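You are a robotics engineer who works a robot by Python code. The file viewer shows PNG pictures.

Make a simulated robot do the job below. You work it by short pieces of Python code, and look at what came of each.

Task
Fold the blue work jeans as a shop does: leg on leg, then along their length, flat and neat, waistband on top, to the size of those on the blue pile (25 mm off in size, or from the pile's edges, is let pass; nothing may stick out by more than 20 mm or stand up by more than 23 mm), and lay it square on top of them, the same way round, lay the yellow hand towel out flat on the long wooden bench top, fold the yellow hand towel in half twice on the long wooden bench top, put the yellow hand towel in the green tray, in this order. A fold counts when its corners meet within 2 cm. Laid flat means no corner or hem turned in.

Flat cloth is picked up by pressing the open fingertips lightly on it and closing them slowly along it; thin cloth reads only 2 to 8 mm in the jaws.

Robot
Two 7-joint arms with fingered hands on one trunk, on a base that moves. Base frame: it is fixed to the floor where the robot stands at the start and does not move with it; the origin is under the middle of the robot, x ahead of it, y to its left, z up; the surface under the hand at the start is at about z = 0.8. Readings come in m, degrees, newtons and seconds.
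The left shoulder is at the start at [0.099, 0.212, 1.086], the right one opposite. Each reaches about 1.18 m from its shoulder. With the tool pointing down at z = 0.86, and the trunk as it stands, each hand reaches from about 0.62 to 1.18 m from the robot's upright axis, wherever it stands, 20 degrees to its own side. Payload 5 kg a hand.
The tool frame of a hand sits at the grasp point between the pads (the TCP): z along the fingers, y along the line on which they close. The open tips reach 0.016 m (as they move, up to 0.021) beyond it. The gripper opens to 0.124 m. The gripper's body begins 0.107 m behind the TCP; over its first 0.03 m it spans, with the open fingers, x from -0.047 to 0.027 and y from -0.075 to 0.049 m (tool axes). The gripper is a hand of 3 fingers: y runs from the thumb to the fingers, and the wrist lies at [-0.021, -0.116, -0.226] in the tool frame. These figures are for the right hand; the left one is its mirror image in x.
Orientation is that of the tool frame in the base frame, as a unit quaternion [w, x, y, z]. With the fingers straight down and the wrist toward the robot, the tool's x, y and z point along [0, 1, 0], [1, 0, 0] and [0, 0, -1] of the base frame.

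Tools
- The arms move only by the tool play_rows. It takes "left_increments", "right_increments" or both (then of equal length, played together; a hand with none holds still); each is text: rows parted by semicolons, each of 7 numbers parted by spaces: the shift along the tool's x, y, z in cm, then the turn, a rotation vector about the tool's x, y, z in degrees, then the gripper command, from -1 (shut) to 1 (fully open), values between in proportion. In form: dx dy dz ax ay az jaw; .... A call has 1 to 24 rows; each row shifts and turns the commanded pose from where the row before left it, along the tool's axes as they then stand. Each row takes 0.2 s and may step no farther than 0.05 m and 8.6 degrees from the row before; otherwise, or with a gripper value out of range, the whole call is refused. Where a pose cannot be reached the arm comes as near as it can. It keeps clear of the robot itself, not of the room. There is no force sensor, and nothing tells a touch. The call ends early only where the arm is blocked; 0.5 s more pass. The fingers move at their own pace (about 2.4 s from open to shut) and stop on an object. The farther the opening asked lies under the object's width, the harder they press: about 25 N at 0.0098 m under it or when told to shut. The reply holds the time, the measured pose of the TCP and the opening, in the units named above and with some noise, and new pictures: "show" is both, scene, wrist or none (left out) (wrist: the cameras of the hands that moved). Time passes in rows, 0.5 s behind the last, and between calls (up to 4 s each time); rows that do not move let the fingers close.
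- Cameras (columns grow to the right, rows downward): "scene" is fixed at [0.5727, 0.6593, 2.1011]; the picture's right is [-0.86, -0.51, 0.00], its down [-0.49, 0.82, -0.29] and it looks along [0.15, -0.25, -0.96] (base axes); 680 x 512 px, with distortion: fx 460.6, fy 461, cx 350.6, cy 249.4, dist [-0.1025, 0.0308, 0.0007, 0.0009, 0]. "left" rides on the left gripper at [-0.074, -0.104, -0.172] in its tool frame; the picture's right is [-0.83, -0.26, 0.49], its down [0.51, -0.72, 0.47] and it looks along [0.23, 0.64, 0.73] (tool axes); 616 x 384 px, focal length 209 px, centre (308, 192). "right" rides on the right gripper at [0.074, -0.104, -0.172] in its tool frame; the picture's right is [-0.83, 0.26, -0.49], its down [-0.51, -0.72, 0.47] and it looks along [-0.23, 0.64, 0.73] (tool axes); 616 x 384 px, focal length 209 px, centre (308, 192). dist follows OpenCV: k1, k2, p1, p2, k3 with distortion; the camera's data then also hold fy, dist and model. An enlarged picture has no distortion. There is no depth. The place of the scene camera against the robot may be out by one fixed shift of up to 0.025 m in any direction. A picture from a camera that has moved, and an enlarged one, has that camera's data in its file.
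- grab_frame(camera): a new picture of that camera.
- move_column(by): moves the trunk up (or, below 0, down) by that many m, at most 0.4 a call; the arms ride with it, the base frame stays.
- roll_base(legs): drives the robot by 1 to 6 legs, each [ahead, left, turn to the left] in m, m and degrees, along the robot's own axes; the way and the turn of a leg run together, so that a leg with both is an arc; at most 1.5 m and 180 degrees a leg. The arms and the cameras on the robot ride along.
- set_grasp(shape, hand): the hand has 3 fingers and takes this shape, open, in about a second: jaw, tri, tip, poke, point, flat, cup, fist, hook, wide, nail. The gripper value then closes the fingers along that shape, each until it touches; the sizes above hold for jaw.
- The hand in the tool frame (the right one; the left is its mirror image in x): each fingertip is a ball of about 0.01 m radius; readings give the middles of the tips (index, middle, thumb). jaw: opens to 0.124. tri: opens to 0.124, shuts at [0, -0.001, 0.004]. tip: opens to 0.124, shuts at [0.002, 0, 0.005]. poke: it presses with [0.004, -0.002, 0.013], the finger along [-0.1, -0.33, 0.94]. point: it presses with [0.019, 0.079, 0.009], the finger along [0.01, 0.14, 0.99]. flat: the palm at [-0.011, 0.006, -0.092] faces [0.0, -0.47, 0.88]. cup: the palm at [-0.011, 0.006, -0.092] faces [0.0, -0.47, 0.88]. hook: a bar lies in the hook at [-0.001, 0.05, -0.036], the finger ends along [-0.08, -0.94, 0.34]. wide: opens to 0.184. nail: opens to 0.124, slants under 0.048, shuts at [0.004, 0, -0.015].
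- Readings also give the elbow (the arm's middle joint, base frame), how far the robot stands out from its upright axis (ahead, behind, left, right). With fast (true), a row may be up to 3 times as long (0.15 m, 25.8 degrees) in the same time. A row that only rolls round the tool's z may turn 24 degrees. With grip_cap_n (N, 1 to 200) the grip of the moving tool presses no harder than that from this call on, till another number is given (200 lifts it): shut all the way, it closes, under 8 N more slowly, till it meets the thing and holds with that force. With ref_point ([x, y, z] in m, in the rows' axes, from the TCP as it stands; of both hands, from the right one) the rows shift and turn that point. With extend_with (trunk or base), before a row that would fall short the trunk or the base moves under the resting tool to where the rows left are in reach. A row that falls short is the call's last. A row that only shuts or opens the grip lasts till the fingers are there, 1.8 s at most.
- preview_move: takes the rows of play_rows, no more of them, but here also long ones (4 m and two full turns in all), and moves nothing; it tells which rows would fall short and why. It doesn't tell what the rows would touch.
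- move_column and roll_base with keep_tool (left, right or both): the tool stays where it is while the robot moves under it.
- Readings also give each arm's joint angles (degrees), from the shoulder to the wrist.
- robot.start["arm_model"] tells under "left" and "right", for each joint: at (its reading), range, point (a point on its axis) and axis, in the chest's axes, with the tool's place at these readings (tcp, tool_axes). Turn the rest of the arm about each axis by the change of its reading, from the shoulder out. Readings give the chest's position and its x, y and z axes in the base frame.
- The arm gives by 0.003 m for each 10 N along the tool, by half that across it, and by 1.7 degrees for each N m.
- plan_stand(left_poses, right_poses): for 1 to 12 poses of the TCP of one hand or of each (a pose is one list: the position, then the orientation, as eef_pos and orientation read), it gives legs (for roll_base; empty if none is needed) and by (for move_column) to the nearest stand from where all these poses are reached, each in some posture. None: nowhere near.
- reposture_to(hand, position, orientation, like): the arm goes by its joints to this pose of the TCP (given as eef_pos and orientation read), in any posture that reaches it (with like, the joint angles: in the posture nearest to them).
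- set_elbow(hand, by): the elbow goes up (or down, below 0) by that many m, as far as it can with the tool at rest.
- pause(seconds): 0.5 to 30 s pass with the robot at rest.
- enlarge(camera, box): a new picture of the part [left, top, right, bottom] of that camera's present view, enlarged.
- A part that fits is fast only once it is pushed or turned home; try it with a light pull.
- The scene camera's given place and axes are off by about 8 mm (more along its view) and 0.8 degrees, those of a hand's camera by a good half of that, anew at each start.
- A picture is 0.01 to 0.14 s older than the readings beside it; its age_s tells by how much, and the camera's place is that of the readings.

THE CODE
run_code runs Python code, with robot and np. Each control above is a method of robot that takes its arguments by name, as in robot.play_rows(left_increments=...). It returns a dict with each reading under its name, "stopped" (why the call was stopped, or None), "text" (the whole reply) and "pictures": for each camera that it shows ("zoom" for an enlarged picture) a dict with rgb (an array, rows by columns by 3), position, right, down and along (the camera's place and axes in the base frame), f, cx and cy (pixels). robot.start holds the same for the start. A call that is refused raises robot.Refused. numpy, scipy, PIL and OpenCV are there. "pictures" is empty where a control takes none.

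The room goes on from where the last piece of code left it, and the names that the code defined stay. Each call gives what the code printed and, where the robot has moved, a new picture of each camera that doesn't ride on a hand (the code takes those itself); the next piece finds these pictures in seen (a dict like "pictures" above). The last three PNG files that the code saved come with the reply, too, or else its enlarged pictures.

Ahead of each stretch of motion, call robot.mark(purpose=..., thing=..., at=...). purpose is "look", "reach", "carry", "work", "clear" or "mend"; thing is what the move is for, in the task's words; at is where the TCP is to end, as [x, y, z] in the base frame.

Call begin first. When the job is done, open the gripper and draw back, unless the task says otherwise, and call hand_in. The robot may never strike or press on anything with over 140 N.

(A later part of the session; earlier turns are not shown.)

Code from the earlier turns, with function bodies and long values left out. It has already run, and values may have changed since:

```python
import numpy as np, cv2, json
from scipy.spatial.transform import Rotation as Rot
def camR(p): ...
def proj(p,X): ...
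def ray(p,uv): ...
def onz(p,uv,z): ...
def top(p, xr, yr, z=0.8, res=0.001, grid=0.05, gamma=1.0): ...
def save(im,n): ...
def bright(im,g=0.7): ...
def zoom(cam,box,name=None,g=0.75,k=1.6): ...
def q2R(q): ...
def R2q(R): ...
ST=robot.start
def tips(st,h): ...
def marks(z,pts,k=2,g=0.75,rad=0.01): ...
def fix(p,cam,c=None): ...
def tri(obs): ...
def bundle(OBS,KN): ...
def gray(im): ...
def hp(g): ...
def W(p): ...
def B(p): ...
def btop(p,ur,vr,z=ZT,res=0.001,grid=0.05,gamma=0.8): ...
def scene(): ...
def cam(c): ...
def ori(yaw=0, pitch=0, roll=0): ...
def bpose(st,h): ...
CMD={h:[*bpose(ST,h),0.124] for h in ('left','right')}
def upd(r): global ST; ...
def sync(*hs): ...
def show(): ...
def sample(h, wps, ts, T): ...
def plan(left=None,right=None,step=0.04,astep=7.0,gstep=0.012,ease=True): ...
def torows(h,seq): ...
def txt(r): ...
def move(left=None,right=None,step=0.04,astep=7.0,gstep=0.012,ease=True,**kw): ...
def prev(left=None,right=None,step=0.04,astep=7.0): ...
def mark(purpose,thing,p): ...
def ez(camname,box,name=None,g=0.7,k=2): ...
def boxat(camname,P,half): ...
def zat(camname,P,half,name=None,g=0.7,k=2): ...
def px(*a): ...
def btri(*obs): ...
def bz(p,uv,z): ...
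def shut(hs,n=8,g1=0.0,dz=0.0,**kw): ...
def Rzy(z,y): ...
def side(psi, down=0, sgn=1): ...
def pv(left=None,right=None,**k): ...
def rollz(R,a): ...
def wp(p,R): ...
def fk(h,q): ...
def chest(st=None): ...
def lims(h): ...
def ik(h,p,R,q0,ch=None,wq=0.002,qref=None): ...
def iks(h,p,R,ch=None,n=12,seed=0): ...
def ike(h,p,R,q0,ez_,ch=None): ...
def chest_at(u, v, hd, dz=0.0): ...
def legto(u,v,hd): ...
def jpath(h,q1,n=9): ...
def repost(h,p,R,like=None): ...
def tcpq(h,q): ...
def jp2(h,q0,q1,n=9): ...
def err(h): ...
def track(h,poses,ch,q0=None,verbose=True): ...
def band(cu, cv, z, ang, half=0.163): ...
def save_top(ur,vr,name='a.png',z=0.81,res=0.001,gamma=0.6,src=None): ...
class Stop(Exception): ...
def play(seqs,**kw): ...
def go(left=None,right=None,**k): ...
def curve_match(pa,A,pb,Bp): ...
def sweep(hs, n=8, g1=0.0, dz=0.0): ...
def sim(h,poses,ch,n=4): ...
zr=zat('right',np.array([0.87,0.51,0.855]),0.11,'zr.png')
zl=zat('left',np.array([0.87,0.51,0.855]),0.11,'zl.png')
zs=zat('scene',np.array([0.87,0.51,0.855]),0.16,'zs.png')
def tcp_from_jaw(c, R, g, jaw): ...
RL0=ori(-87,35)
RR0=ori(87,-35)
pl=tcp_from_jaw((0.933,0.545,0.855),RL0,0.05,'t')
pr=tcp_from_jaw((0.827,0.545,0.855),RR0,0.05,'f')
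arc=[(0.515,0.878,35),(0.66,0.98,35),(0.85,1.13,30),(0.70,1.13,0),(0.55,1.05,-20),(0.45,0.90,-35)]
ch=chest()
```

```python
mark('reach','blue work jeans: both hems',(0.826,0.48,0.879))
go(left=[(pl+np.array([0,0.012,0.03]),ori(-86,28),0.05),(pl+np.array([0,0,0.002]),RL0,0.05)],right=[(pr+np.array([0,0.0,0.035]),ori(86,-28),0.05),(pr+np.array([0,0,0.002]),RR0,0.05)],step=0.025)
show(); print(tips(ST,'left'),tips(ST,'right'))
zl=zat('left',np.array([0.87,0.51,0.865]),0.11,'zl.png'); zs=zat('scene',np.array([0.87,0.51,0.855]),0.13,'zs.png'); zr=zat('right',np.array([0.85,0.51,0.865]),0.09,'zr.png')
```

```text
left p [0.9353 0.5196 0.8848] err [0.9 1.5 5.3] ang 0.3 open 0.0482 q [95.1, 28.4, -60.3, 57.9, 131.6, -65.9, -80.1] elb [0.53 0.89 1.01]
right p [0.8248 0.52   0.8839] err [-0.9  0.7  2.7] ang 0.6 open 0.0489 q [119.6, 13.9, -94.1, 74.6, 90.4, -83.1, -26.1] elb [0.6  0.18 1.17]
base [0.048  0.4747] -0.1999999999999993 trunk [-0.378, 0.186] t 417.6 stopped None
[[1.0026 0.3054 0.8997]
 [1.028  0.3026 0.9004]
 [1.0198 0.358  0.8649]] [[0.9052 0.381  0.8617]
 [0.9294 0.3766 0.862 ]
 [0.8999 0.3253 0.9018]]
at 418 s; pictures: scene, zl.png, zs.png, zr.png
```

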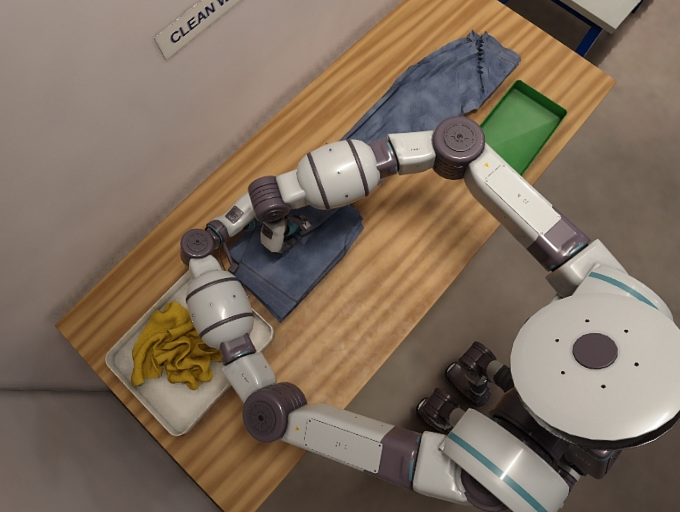

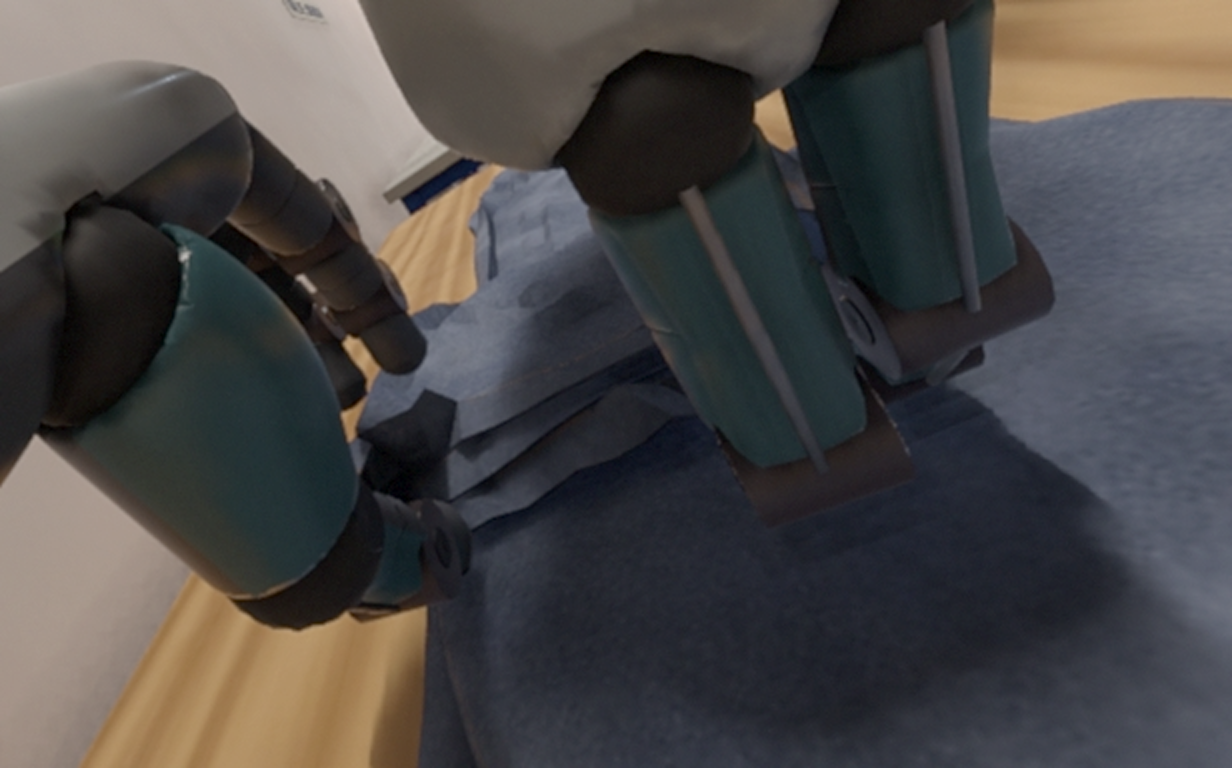

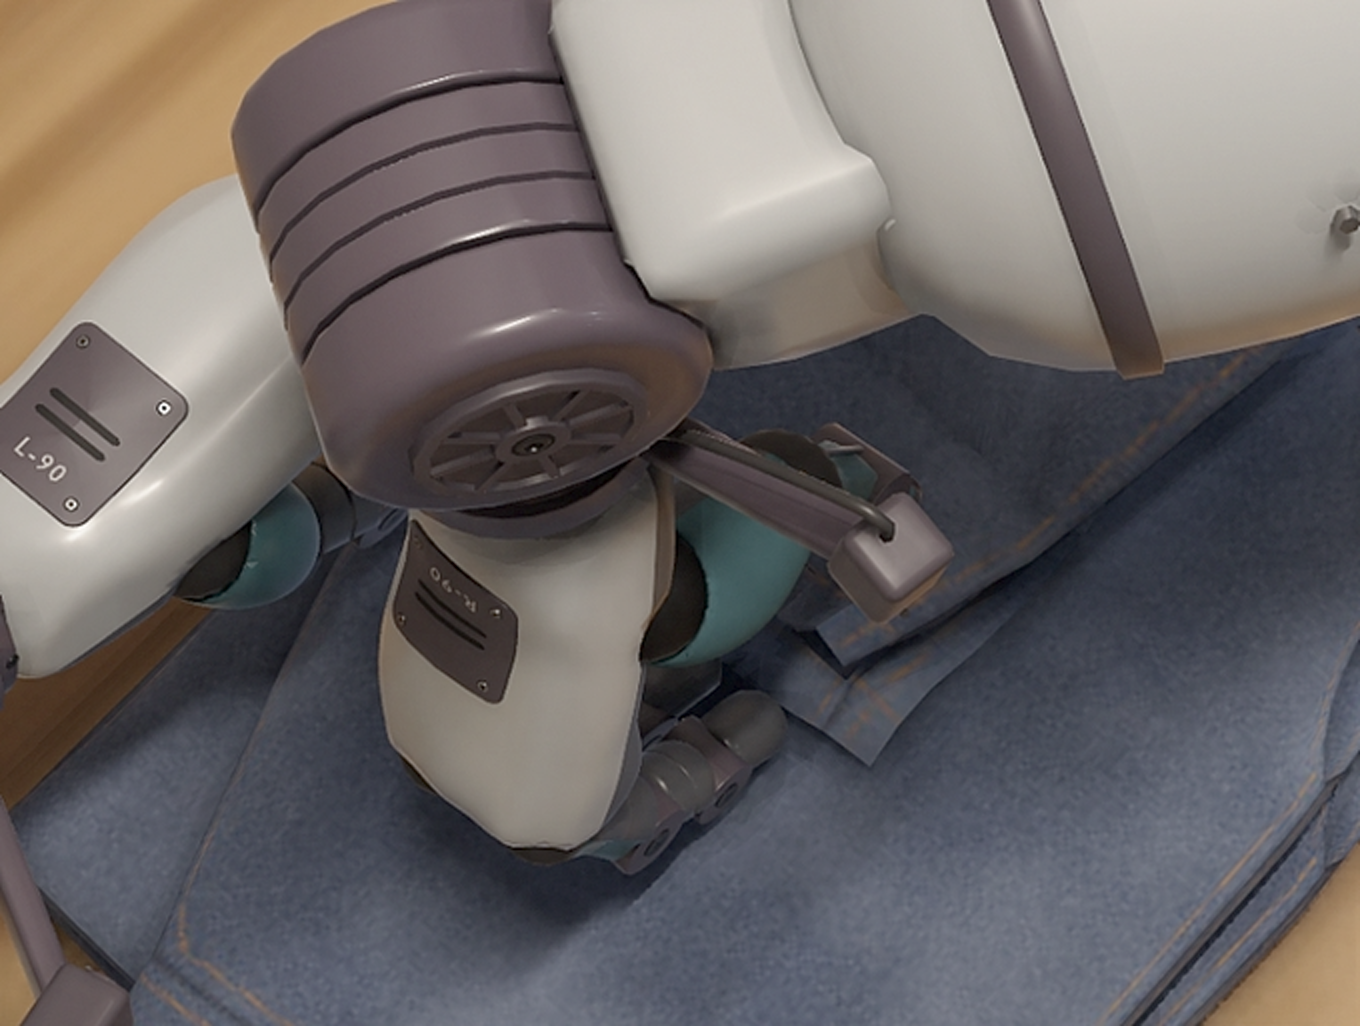

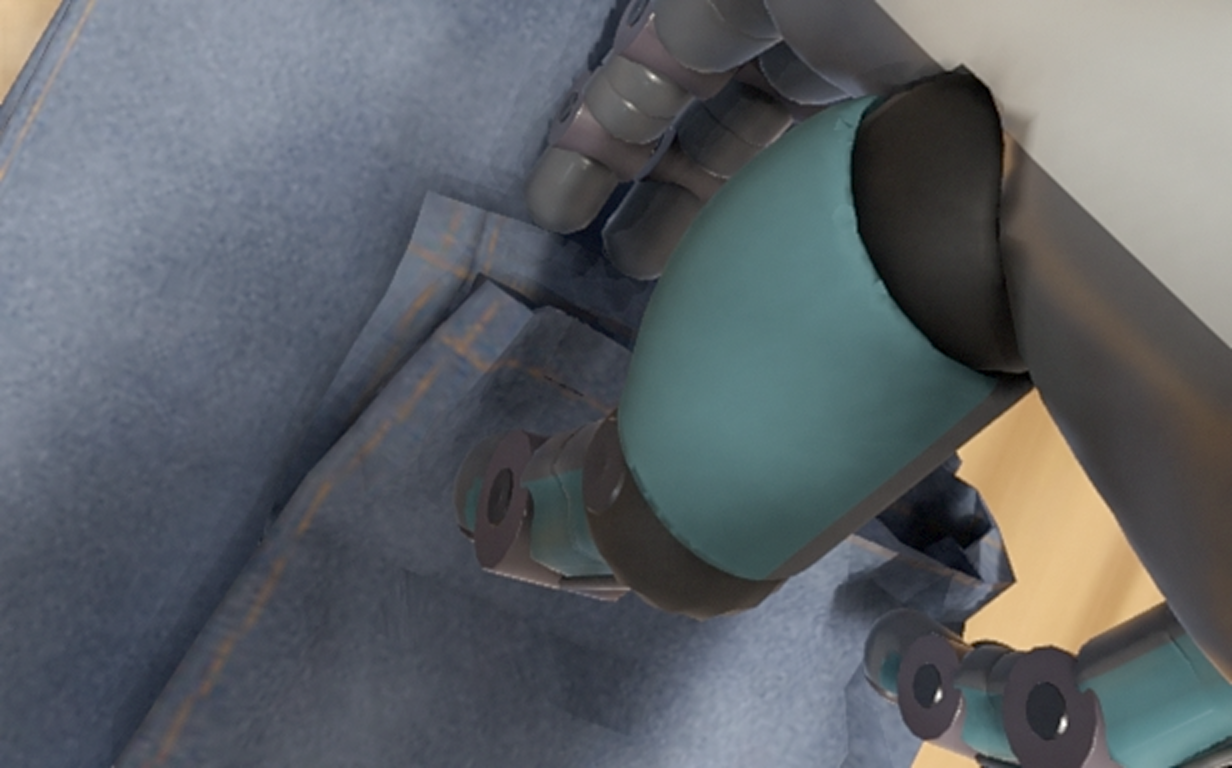

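```python
pL,RL,g=CMD['left']; pR,RR,g=CMD['right']
move(left=[(pL+np.array([-0.002,-0.002,-0.009]),RL,g)],right=[(pR+np.array([0,-0.002,-0.0065]),RR,g)],step=0.006,ease=False)
show(); print([B(t).round(4) for t in tips(ST,'left')],[B(t).round(4) for t in tips(ST,'right')])
zl=zat('left',np.array([0.9,0.525,0.86]),0.07,'zl.png',g=0.5)
```

```text
left p [0.9321 0.5201 0.8831] err [-0.4  4.  12.6] ang 0.7 open 0.0485 q [94.9, 28.5, -60.2, 58.4, 131.1, -65.6, -80.0] elb [0.52 0.89 1.01]
right p [0.8252 0.52   0.8828] err [-0.5  2.8  8.1] ang 0.9 open 0.0474 q [119.3, 14.0, -93.9, 74.4, 90.4, -82.8, -26.3] elb [0.6  0.18 1.17]
base [0.0481 0.4747] -0.1999999999999993 trunk [-0.378, 0.186] t 418.5 stopped None
[array([0.9243, 0.4882, 0.8977]), array([0.9498, 0.4903, 0.8986]), array([0.9325, 0.5435, 0.8636])] [array([0.8175, 0.5431, 0.8615]), array([0.8421, 0.5431, 0.8614]), array([0.8234, 0.4881, 0.9003])]
at 418 s; pictures: scene, zl.png
```

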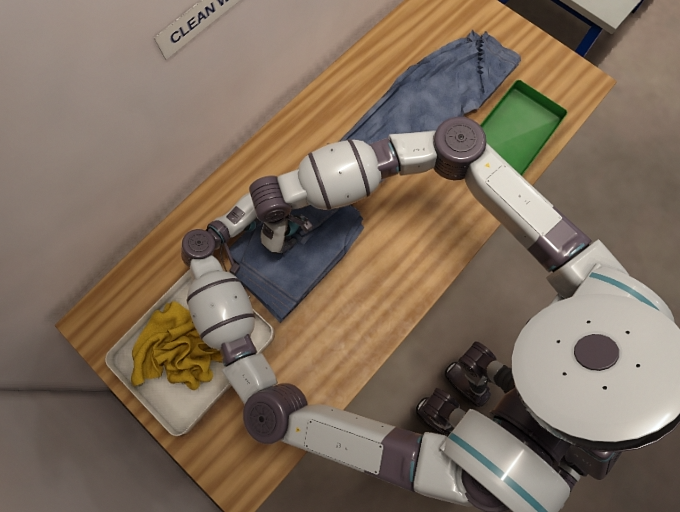

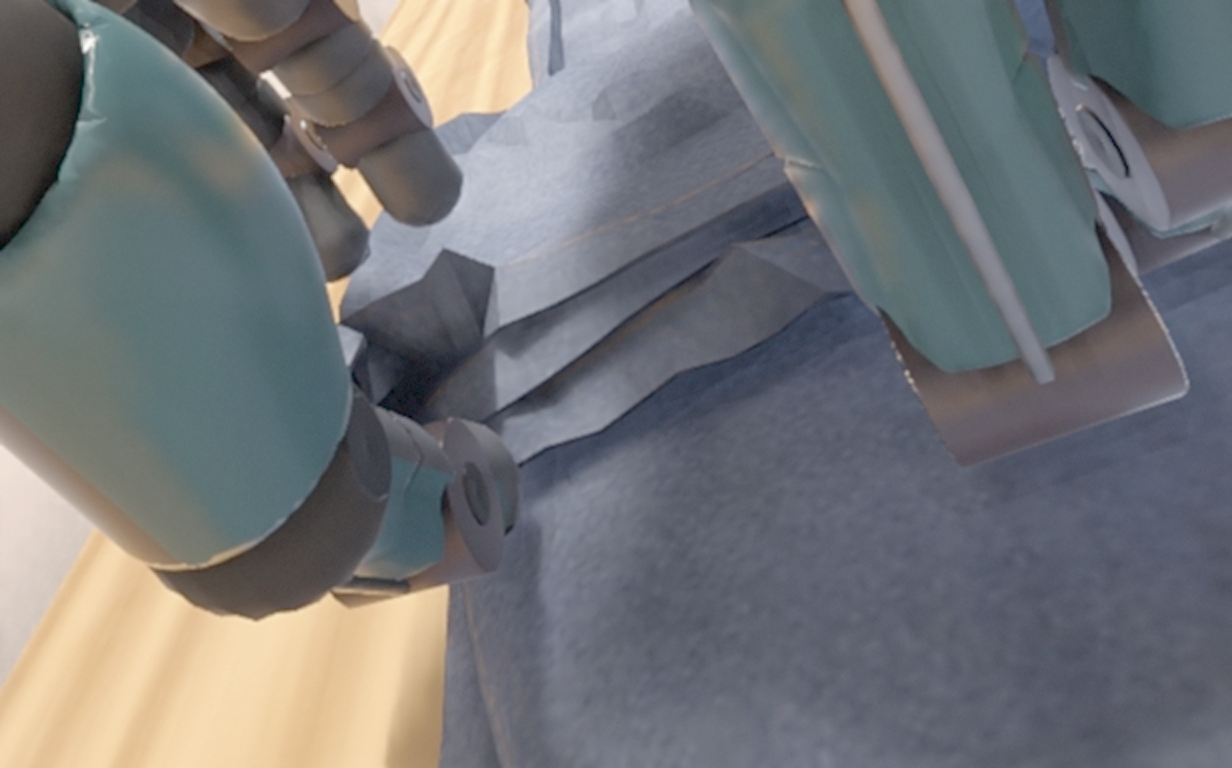

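```python
pL,RL,g=CMD['left']; pR,RR,g=CMD['right']
mark('reach','blue work jeans: both hems',(0.826,0.49,0.884))
move(left=[(np.array([0.9325,0.518,0.883]),RL,g),(np.array([0.9325,0.492,0.883]),RL,g)],right=[(np.array([0.8255,0.518,0.8828]),RR,g),(np.array([0.8255,0.492,0.8828]),RR,g)],step=0.008)
show(); print([B(t).round(4) for t in tips(ST,'left')],[B(t).round(4) for t in tips(ST,'right')])
zl=zat('left',np.array([0.9,0.51,0.865]),0.07,'zl.png',g=0.5); zr=zat('right',np.array([0.83,0.51,0.865]),0.07,'zr.png',g=0.5); zs=zat('scene',np.array([0.85,0.51,0.855]),0.11,'zs.png',g=0.5)
```

```text
left p [0.9323 0.4949 0.8923] err [-0.2  2.9  9.3] ang 1.0 open 0.0556 q [95.9, 27.4, -61.0, 59.5, 130.1, -64.0, -77.7] elb [0.53 0.88 1.01]
right p [0.825  0.4946 0.8863] err [-0.5  2.6  3.5] ang 0.6 open 0.0508 q [120.3, 16.7, -94.4, 76.7, 91.3, -83.0, -27.0] elb [0.6  0.16 1.17]
base [0.048  0.4746] -0.1999999999999993 trunk [-0.378, 0.186] t 420.2 stopped None
[array([0.9245, 0.463 , 0.9068]), array([0.95  , 0.4649, 0.9075]), array([0.928 , 0.5273, 0.8656])] [array([0.819 , 0.5217, 0.8614]), array([0.8411, 0.5212, 0.862 ]), array([0.8234, 0.4627, 0.904 ])]
at 421 s; pictures: scene, zl.png, zr.png, zs.png
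```

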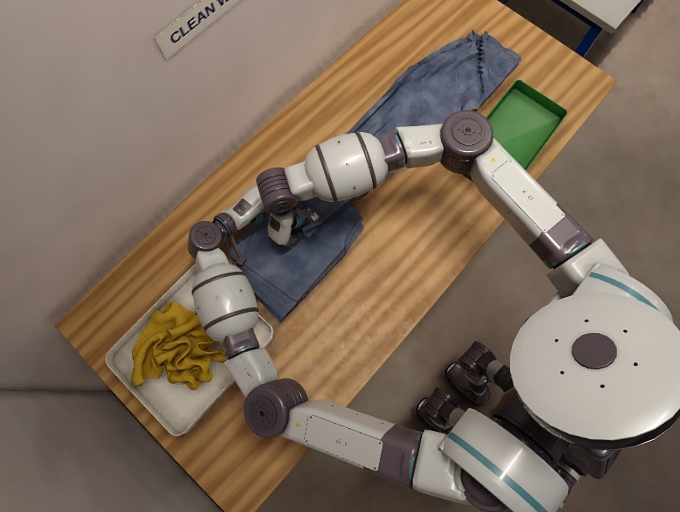

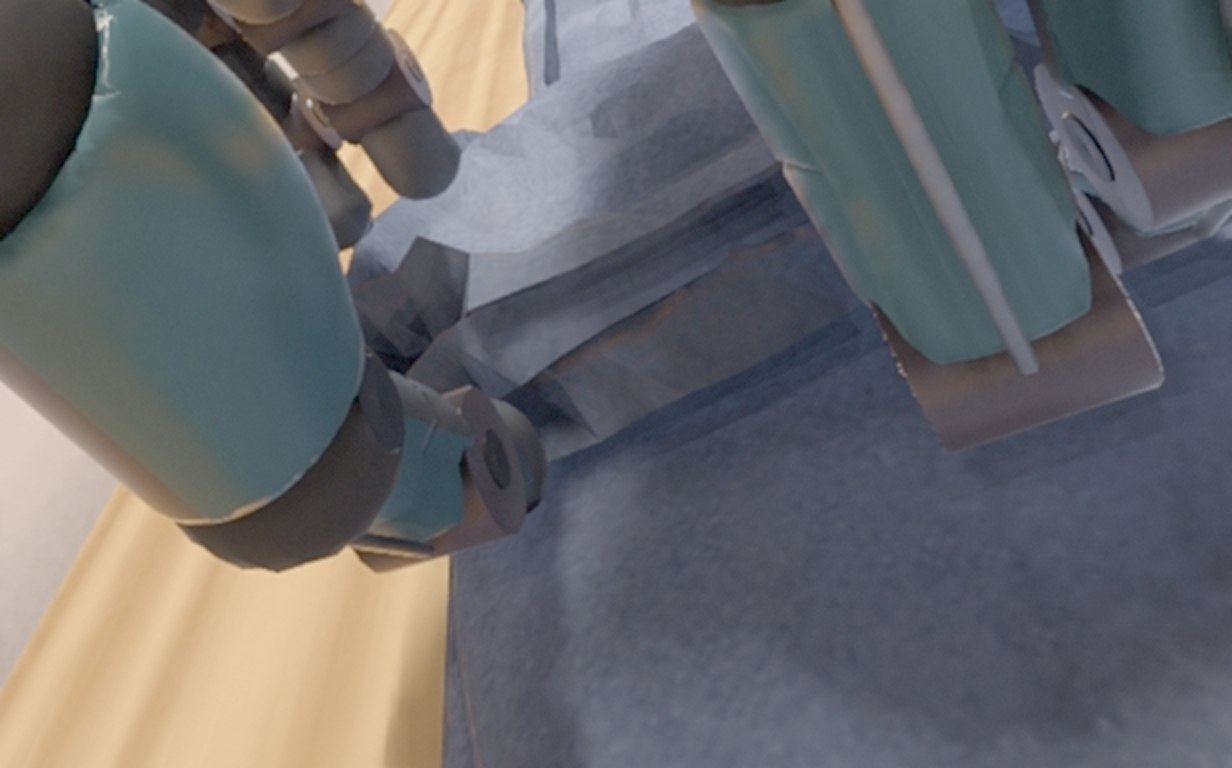

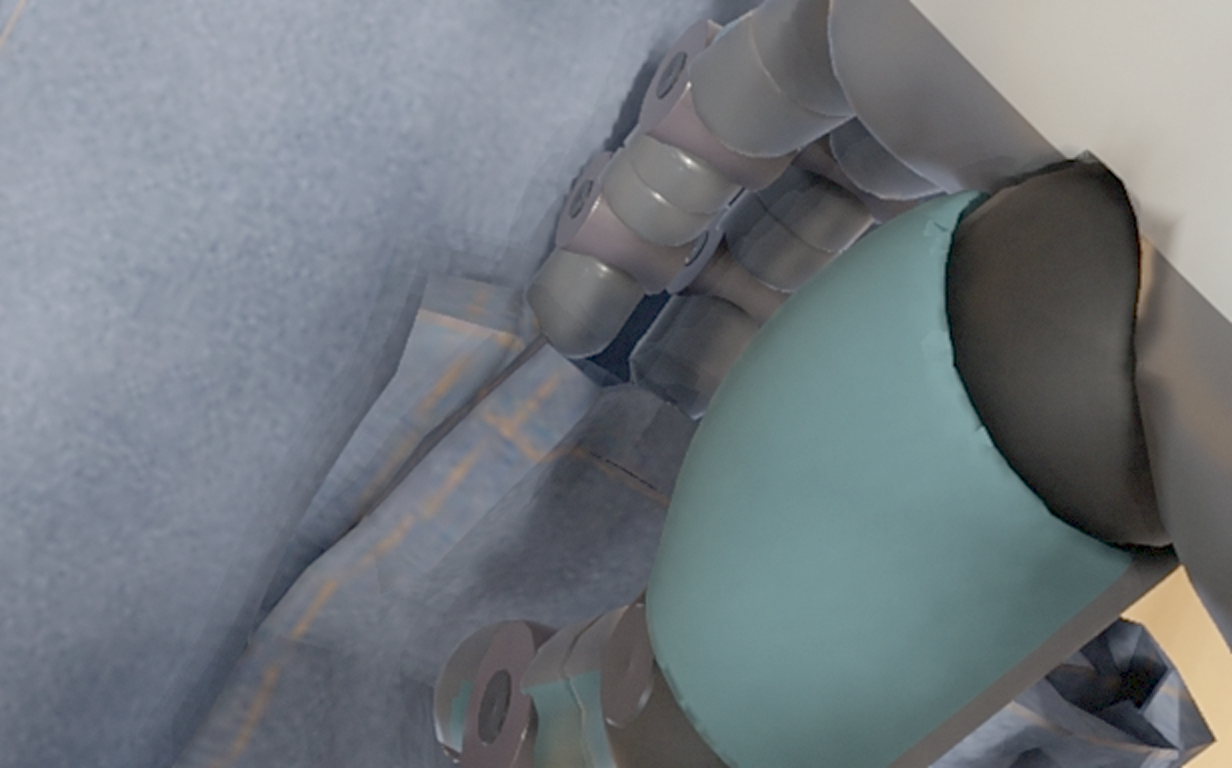

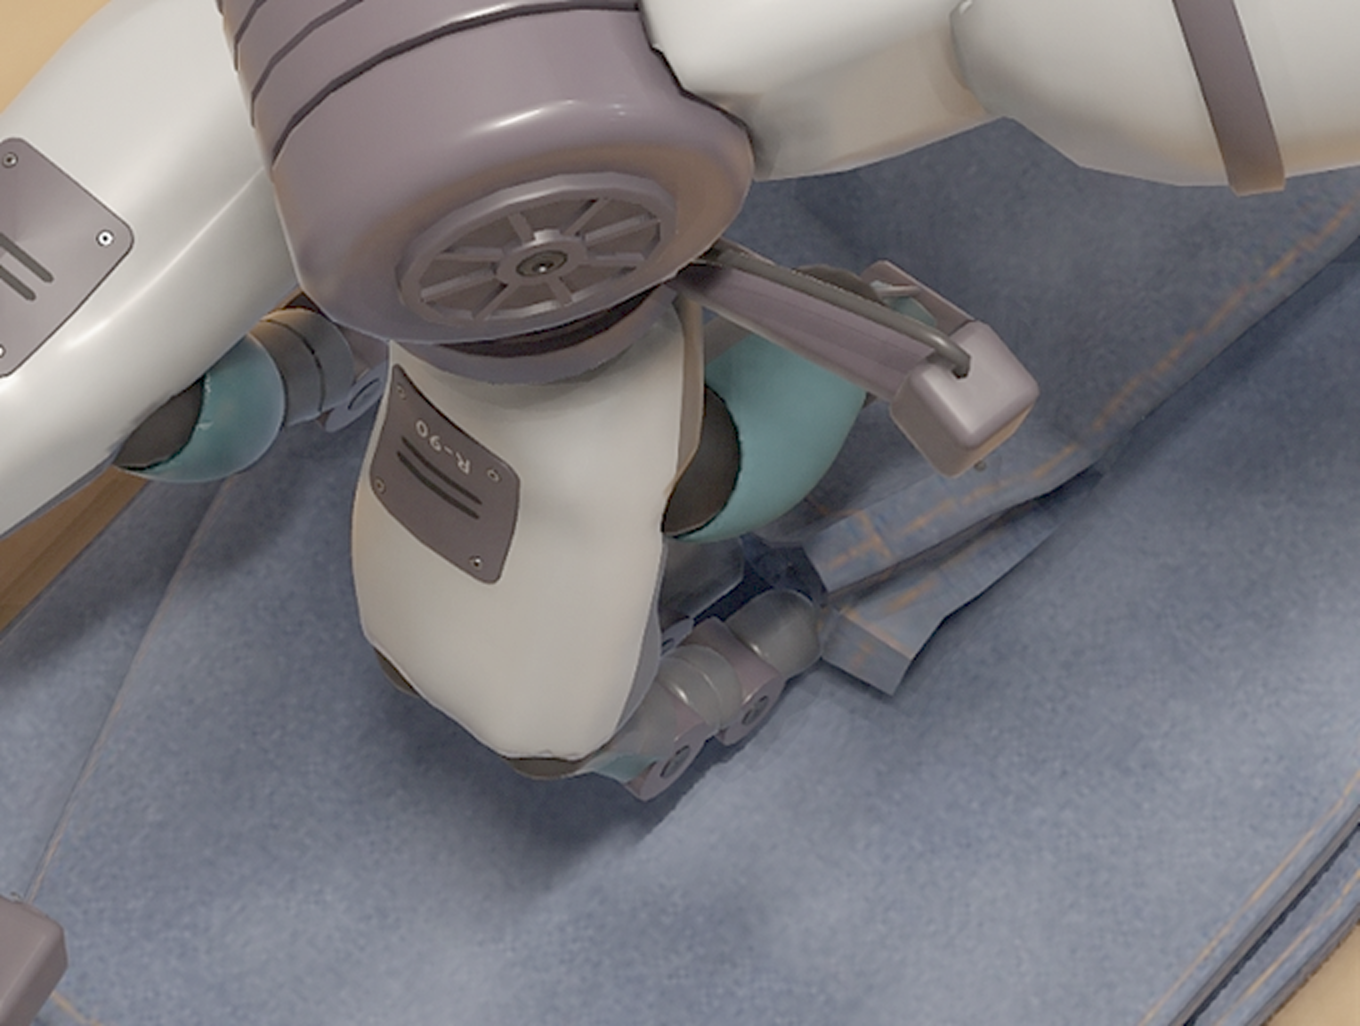

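```python
RL1=ori(-87,8); RR1=ori(87,-4)
def jawpath(c0,c1,R0_,R1_,g0,g1,jaw,n):
    from scipy.spatial.transform import Slerp
    sl=Slerp([0,1],Rot.from_matrix([R0_,R1_])); out=[]
    for t in np.arange(1,n+1)/n:
        R=sl(t).as_matrix(); g=g0+(g1-g0)*t
        out.append((tcp_from_jaw(np.array(c0)+(np.array(c1)-np.array(c0))*t,R,g,jaw),R,g))
    return out
Lw=jawpath((0.931,0.526,0.8645),(0.932,0.525,0.861),RL0,RL1,0.05,0.042,'t',3)
Rw=jawpath((0.827,0.521,0.862),(0.827,0.521,0.861),RR0,RR1,0.05,0.042,'f',3)
print(Lw[-1][0],Rw[-1][0])
go(left=Lw,right=Rw,astep=5)
show(); print([B(t).round(4) for t in tips(ST,'left')],[B(t).round(4) for t in tips(ST,'right')])
zl=zat('left',np.array([0.89,0.50,0.865]),0.08,'zl.png',g=0.5); zr=zat('right',np.array([0.85,0.50,0.865]),0.08,'zr.png',g=0.5); zs=zat('scene',np.array([0.85,0.51,0.855]),0.2,'zs.png',g=0.5)
```

```text
[0.9336 0.4948 0.8683] [0.8254 0.4905 0.8682]
left p [0.9313 0.4921 0.8737] err [-2.3 -2.6  5.4] ang 0.3 open 0.0436 q [106.9, 25.3, -75.9, 61.6, 113.3, -65.2, -60.8] elb [0.56 0.86 1.08]
right p [0.8252 0.4902 0.872 ] err [-0.2 -0.3  3.8] ang 0.4 open 0.0418 q [109.7, 30.3, -82.4, 84.8, 99.1, -63.7, -37.4] elb [0.55 0.05 1.1 ]
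base [0.048  0.4746] -0.1999999999999993 trunk [-0.378, 0.186] t 423.0 stopped None
[array([0.9242, 0.4605, 0.8731]), array([0.9487, 0.4618, 0.8736]), array([0.9297, 0.5225, 0.8671])] [array([0.8177, 0.52  , 0.8654]), array([0.8422, 0.5201, 0.8648]), array([0.8239, 0.4569, 0.8705])]
at 423 s; pictures: scene, zl.png, zr.png, zs.png
```

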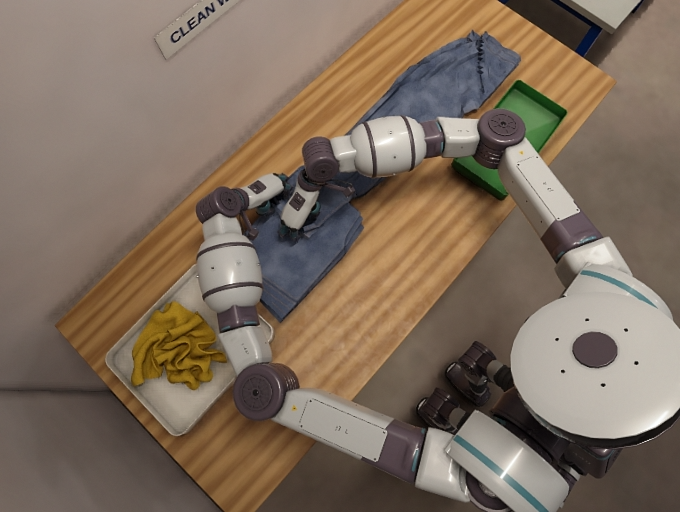

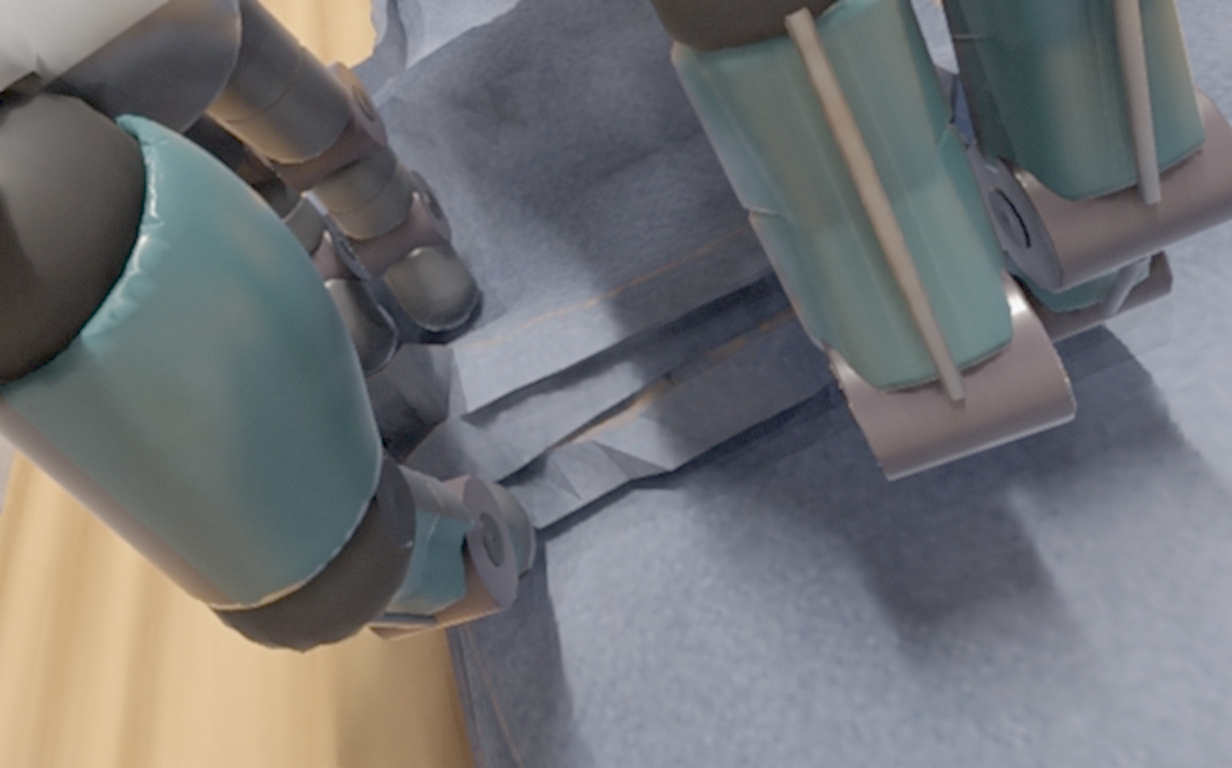

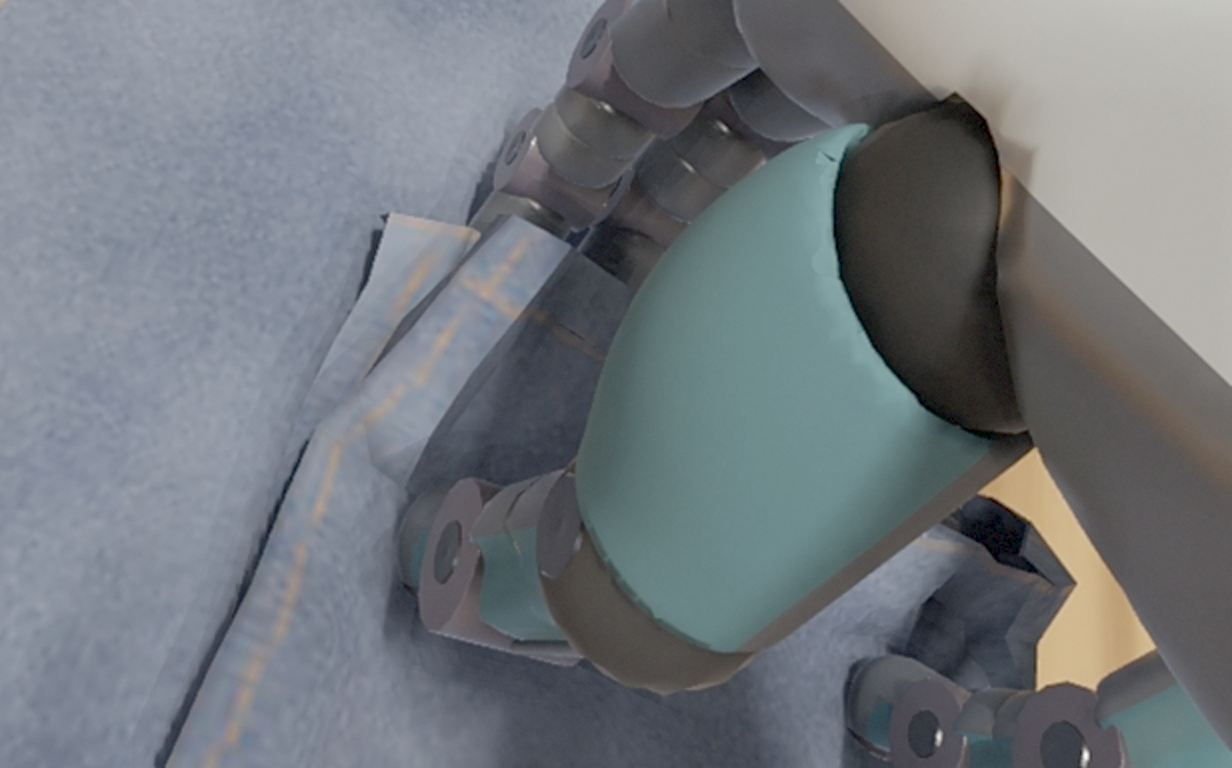

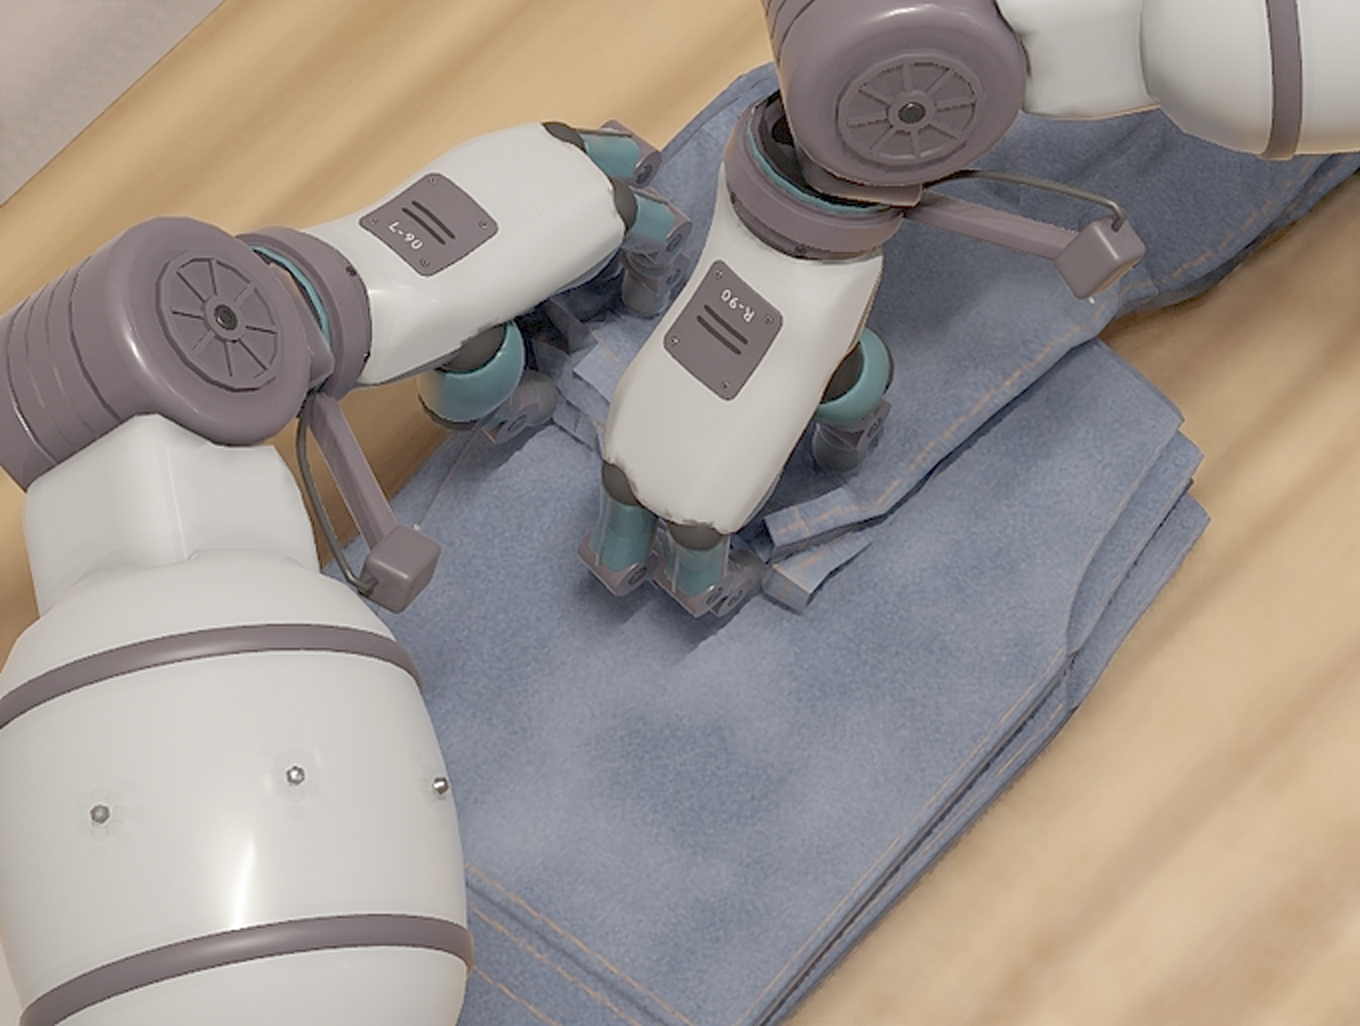

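```python
for h in ('left','right'): CMD[h][0]=CMD[h][0].copy()
sweep({'left':0.5,'right':-0.5},8,dz=0.0)
show()
zl=zat('left',np.array([0.89,0.49,0.865]),0.08,'zl.png',g=0.5); zr=zat('right',np.array([0.85,0.49,0.865]),0.08,'zr.png',g=0.5); zs=zat('scene',np.array([0.85,0.5,0.855]),0.13,'zs.png',g=0.5)
```

```text
left p [0.9328 0.4844 0.8731] err [-1.4 -0.   3.4] ang 0.3 open 0.0142 q [107.0, 24.6, -76.7, 61.1, 113.9, -64.5, -61.0] elb [0.57 0.86 1.08]
right p [0.8252 0.482  0.8717] err [0.4 2.  2.8] ang 0.3 open 0.0128 q [109.2, 31.2, -82.1, 85.2, 99.2, -63.9, -38.1] elb [0.55 0.05 1.1 ]
base [0.0481 0.4747] -0.1999999999999993 trunk [-0.378, 0.186] t 425.1 stopped None
at 425 s; pictures: scene, zl.png, zr.png, zs.png
```

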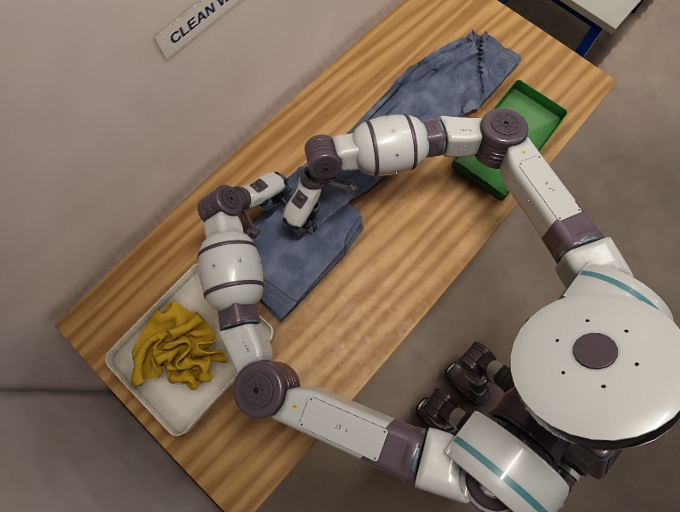

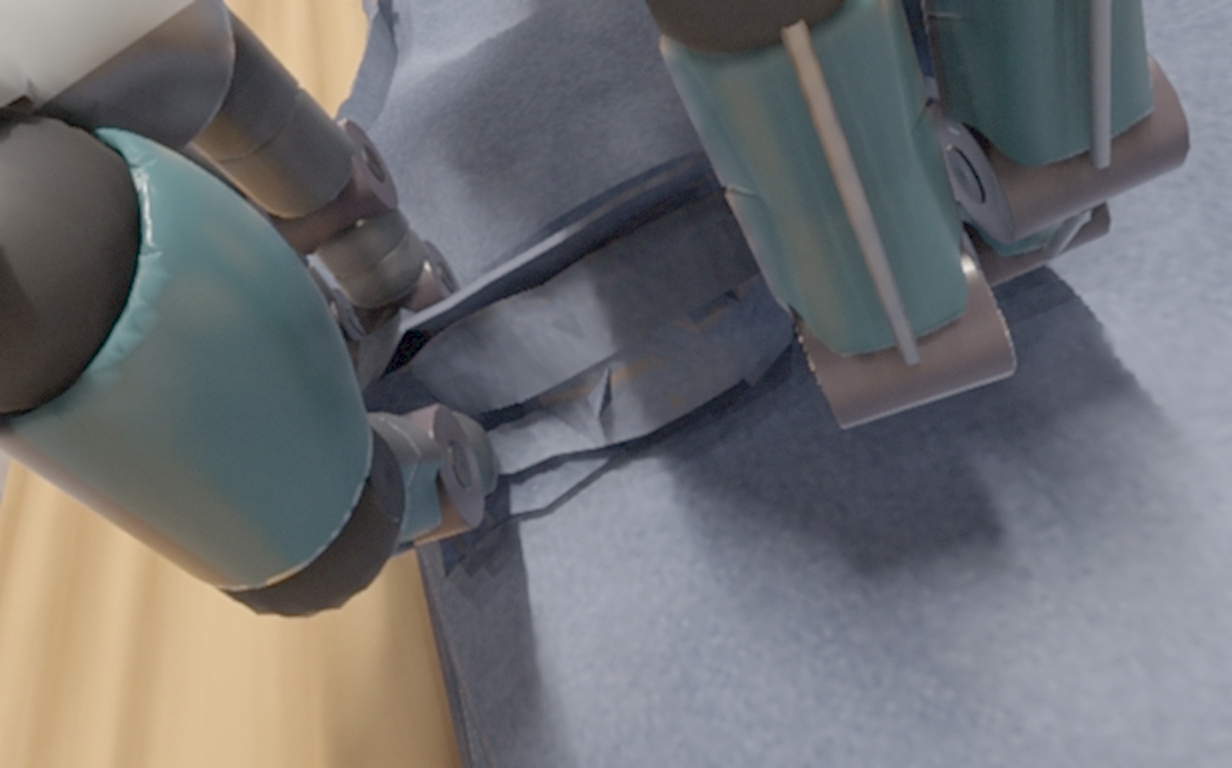

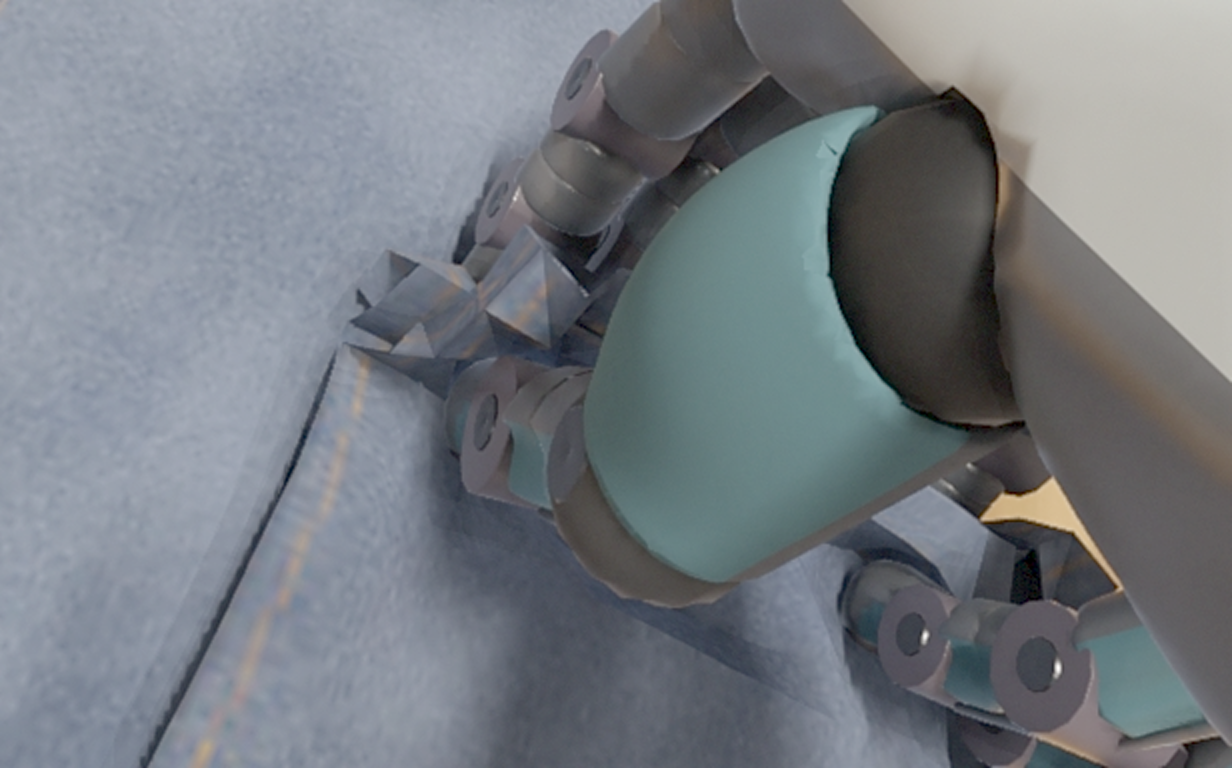

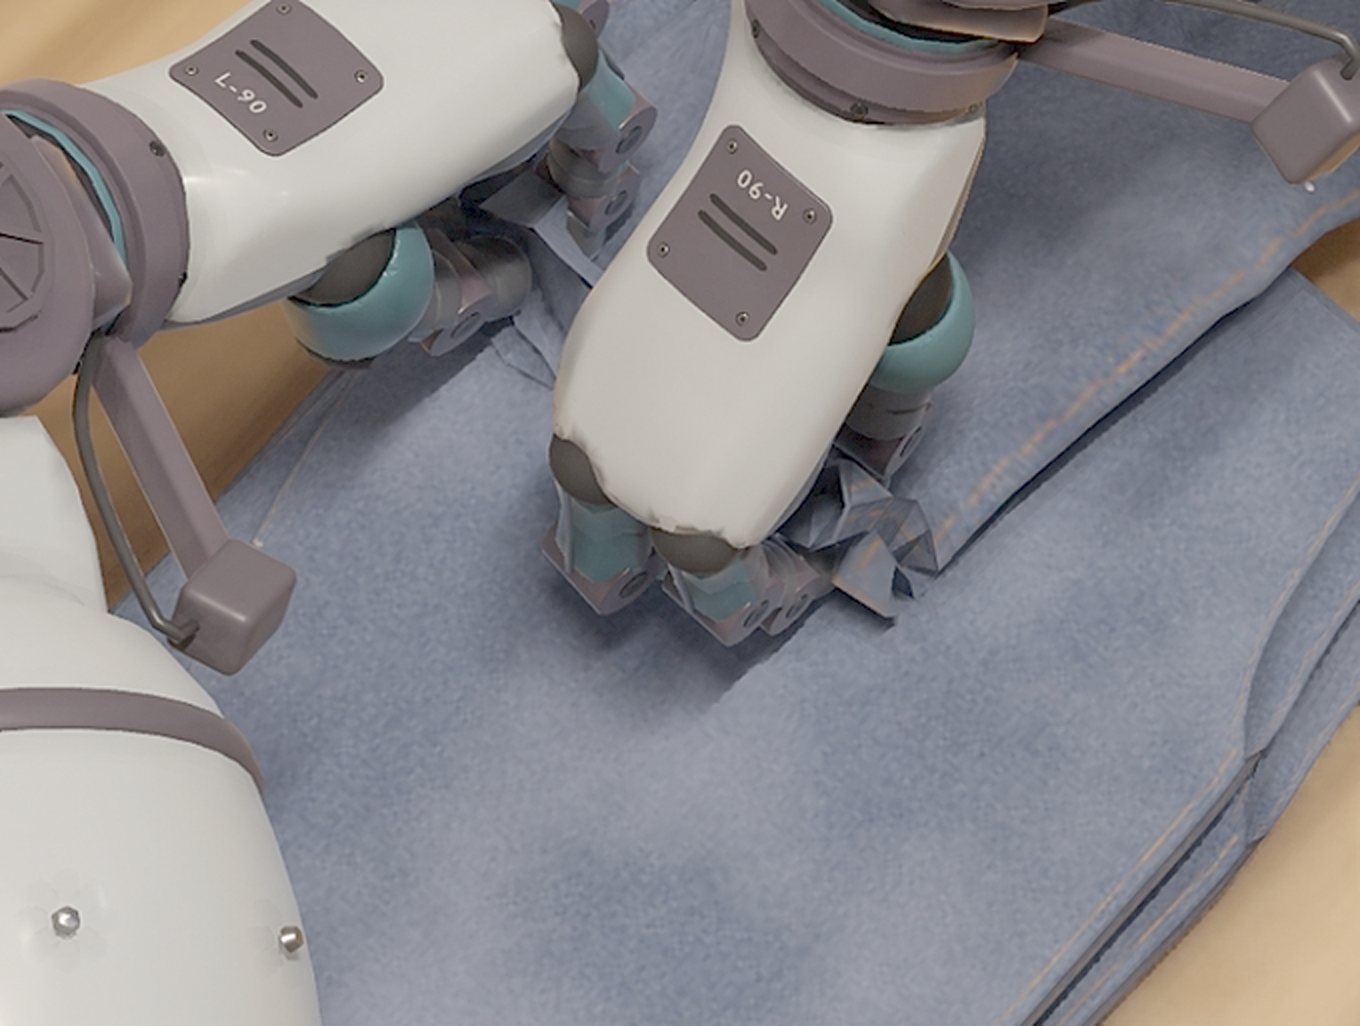

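```python
mark('work','blue work jeans: draw the legs over the pile',(0.825,0.50,0.93))
go(left=[((0.934,0.484,0.895),ori(-87,9),0),((0.934,0.50,0.935),ori(-87,14),0)],right=[((0.825,0.48,0.895),ori(87,-6),0),((0.825,0.497,0.935),ori(87,-12),0)],step=0.012)
show()
zl=zat('left',np.array([0.89,0.49,0.90]),0.11,'zl.png',g=0.5); zr=zat('right',np.array([0.85,0.47,0.9]),0.12,'zr.png',g=0.5); zs=zat('scene',np.array([0.85,0.45,0.88]),0.18,'zs.png',g=0.5)
```

```text
left p [0.9341 0.4981 0.9345] err [ 0.1 -1.9 -0.5] ang 0.4 open 0.0061 q [107.6, 27.3, -71.4, 63.4, 116.6, -66.9, -60.9] elb [0.56 0.88 1.1 ]
right p [0.8254 0.4939 0.9337] err [ 0.4 -3.1 -1.3] ang 0.4 open 0.0085 q [115.7, 27.1, -82.8, 84.2, 97.3, -72.6, -31.5] elb [0.57 0.08 1.15]
base [0.048  0.4746] -0.1999999999999993 trunk [-0.374, 0.19] t 427.0 stopped None
at 427 s; pictures: scene, zl.png, zr.png, zs.png
```

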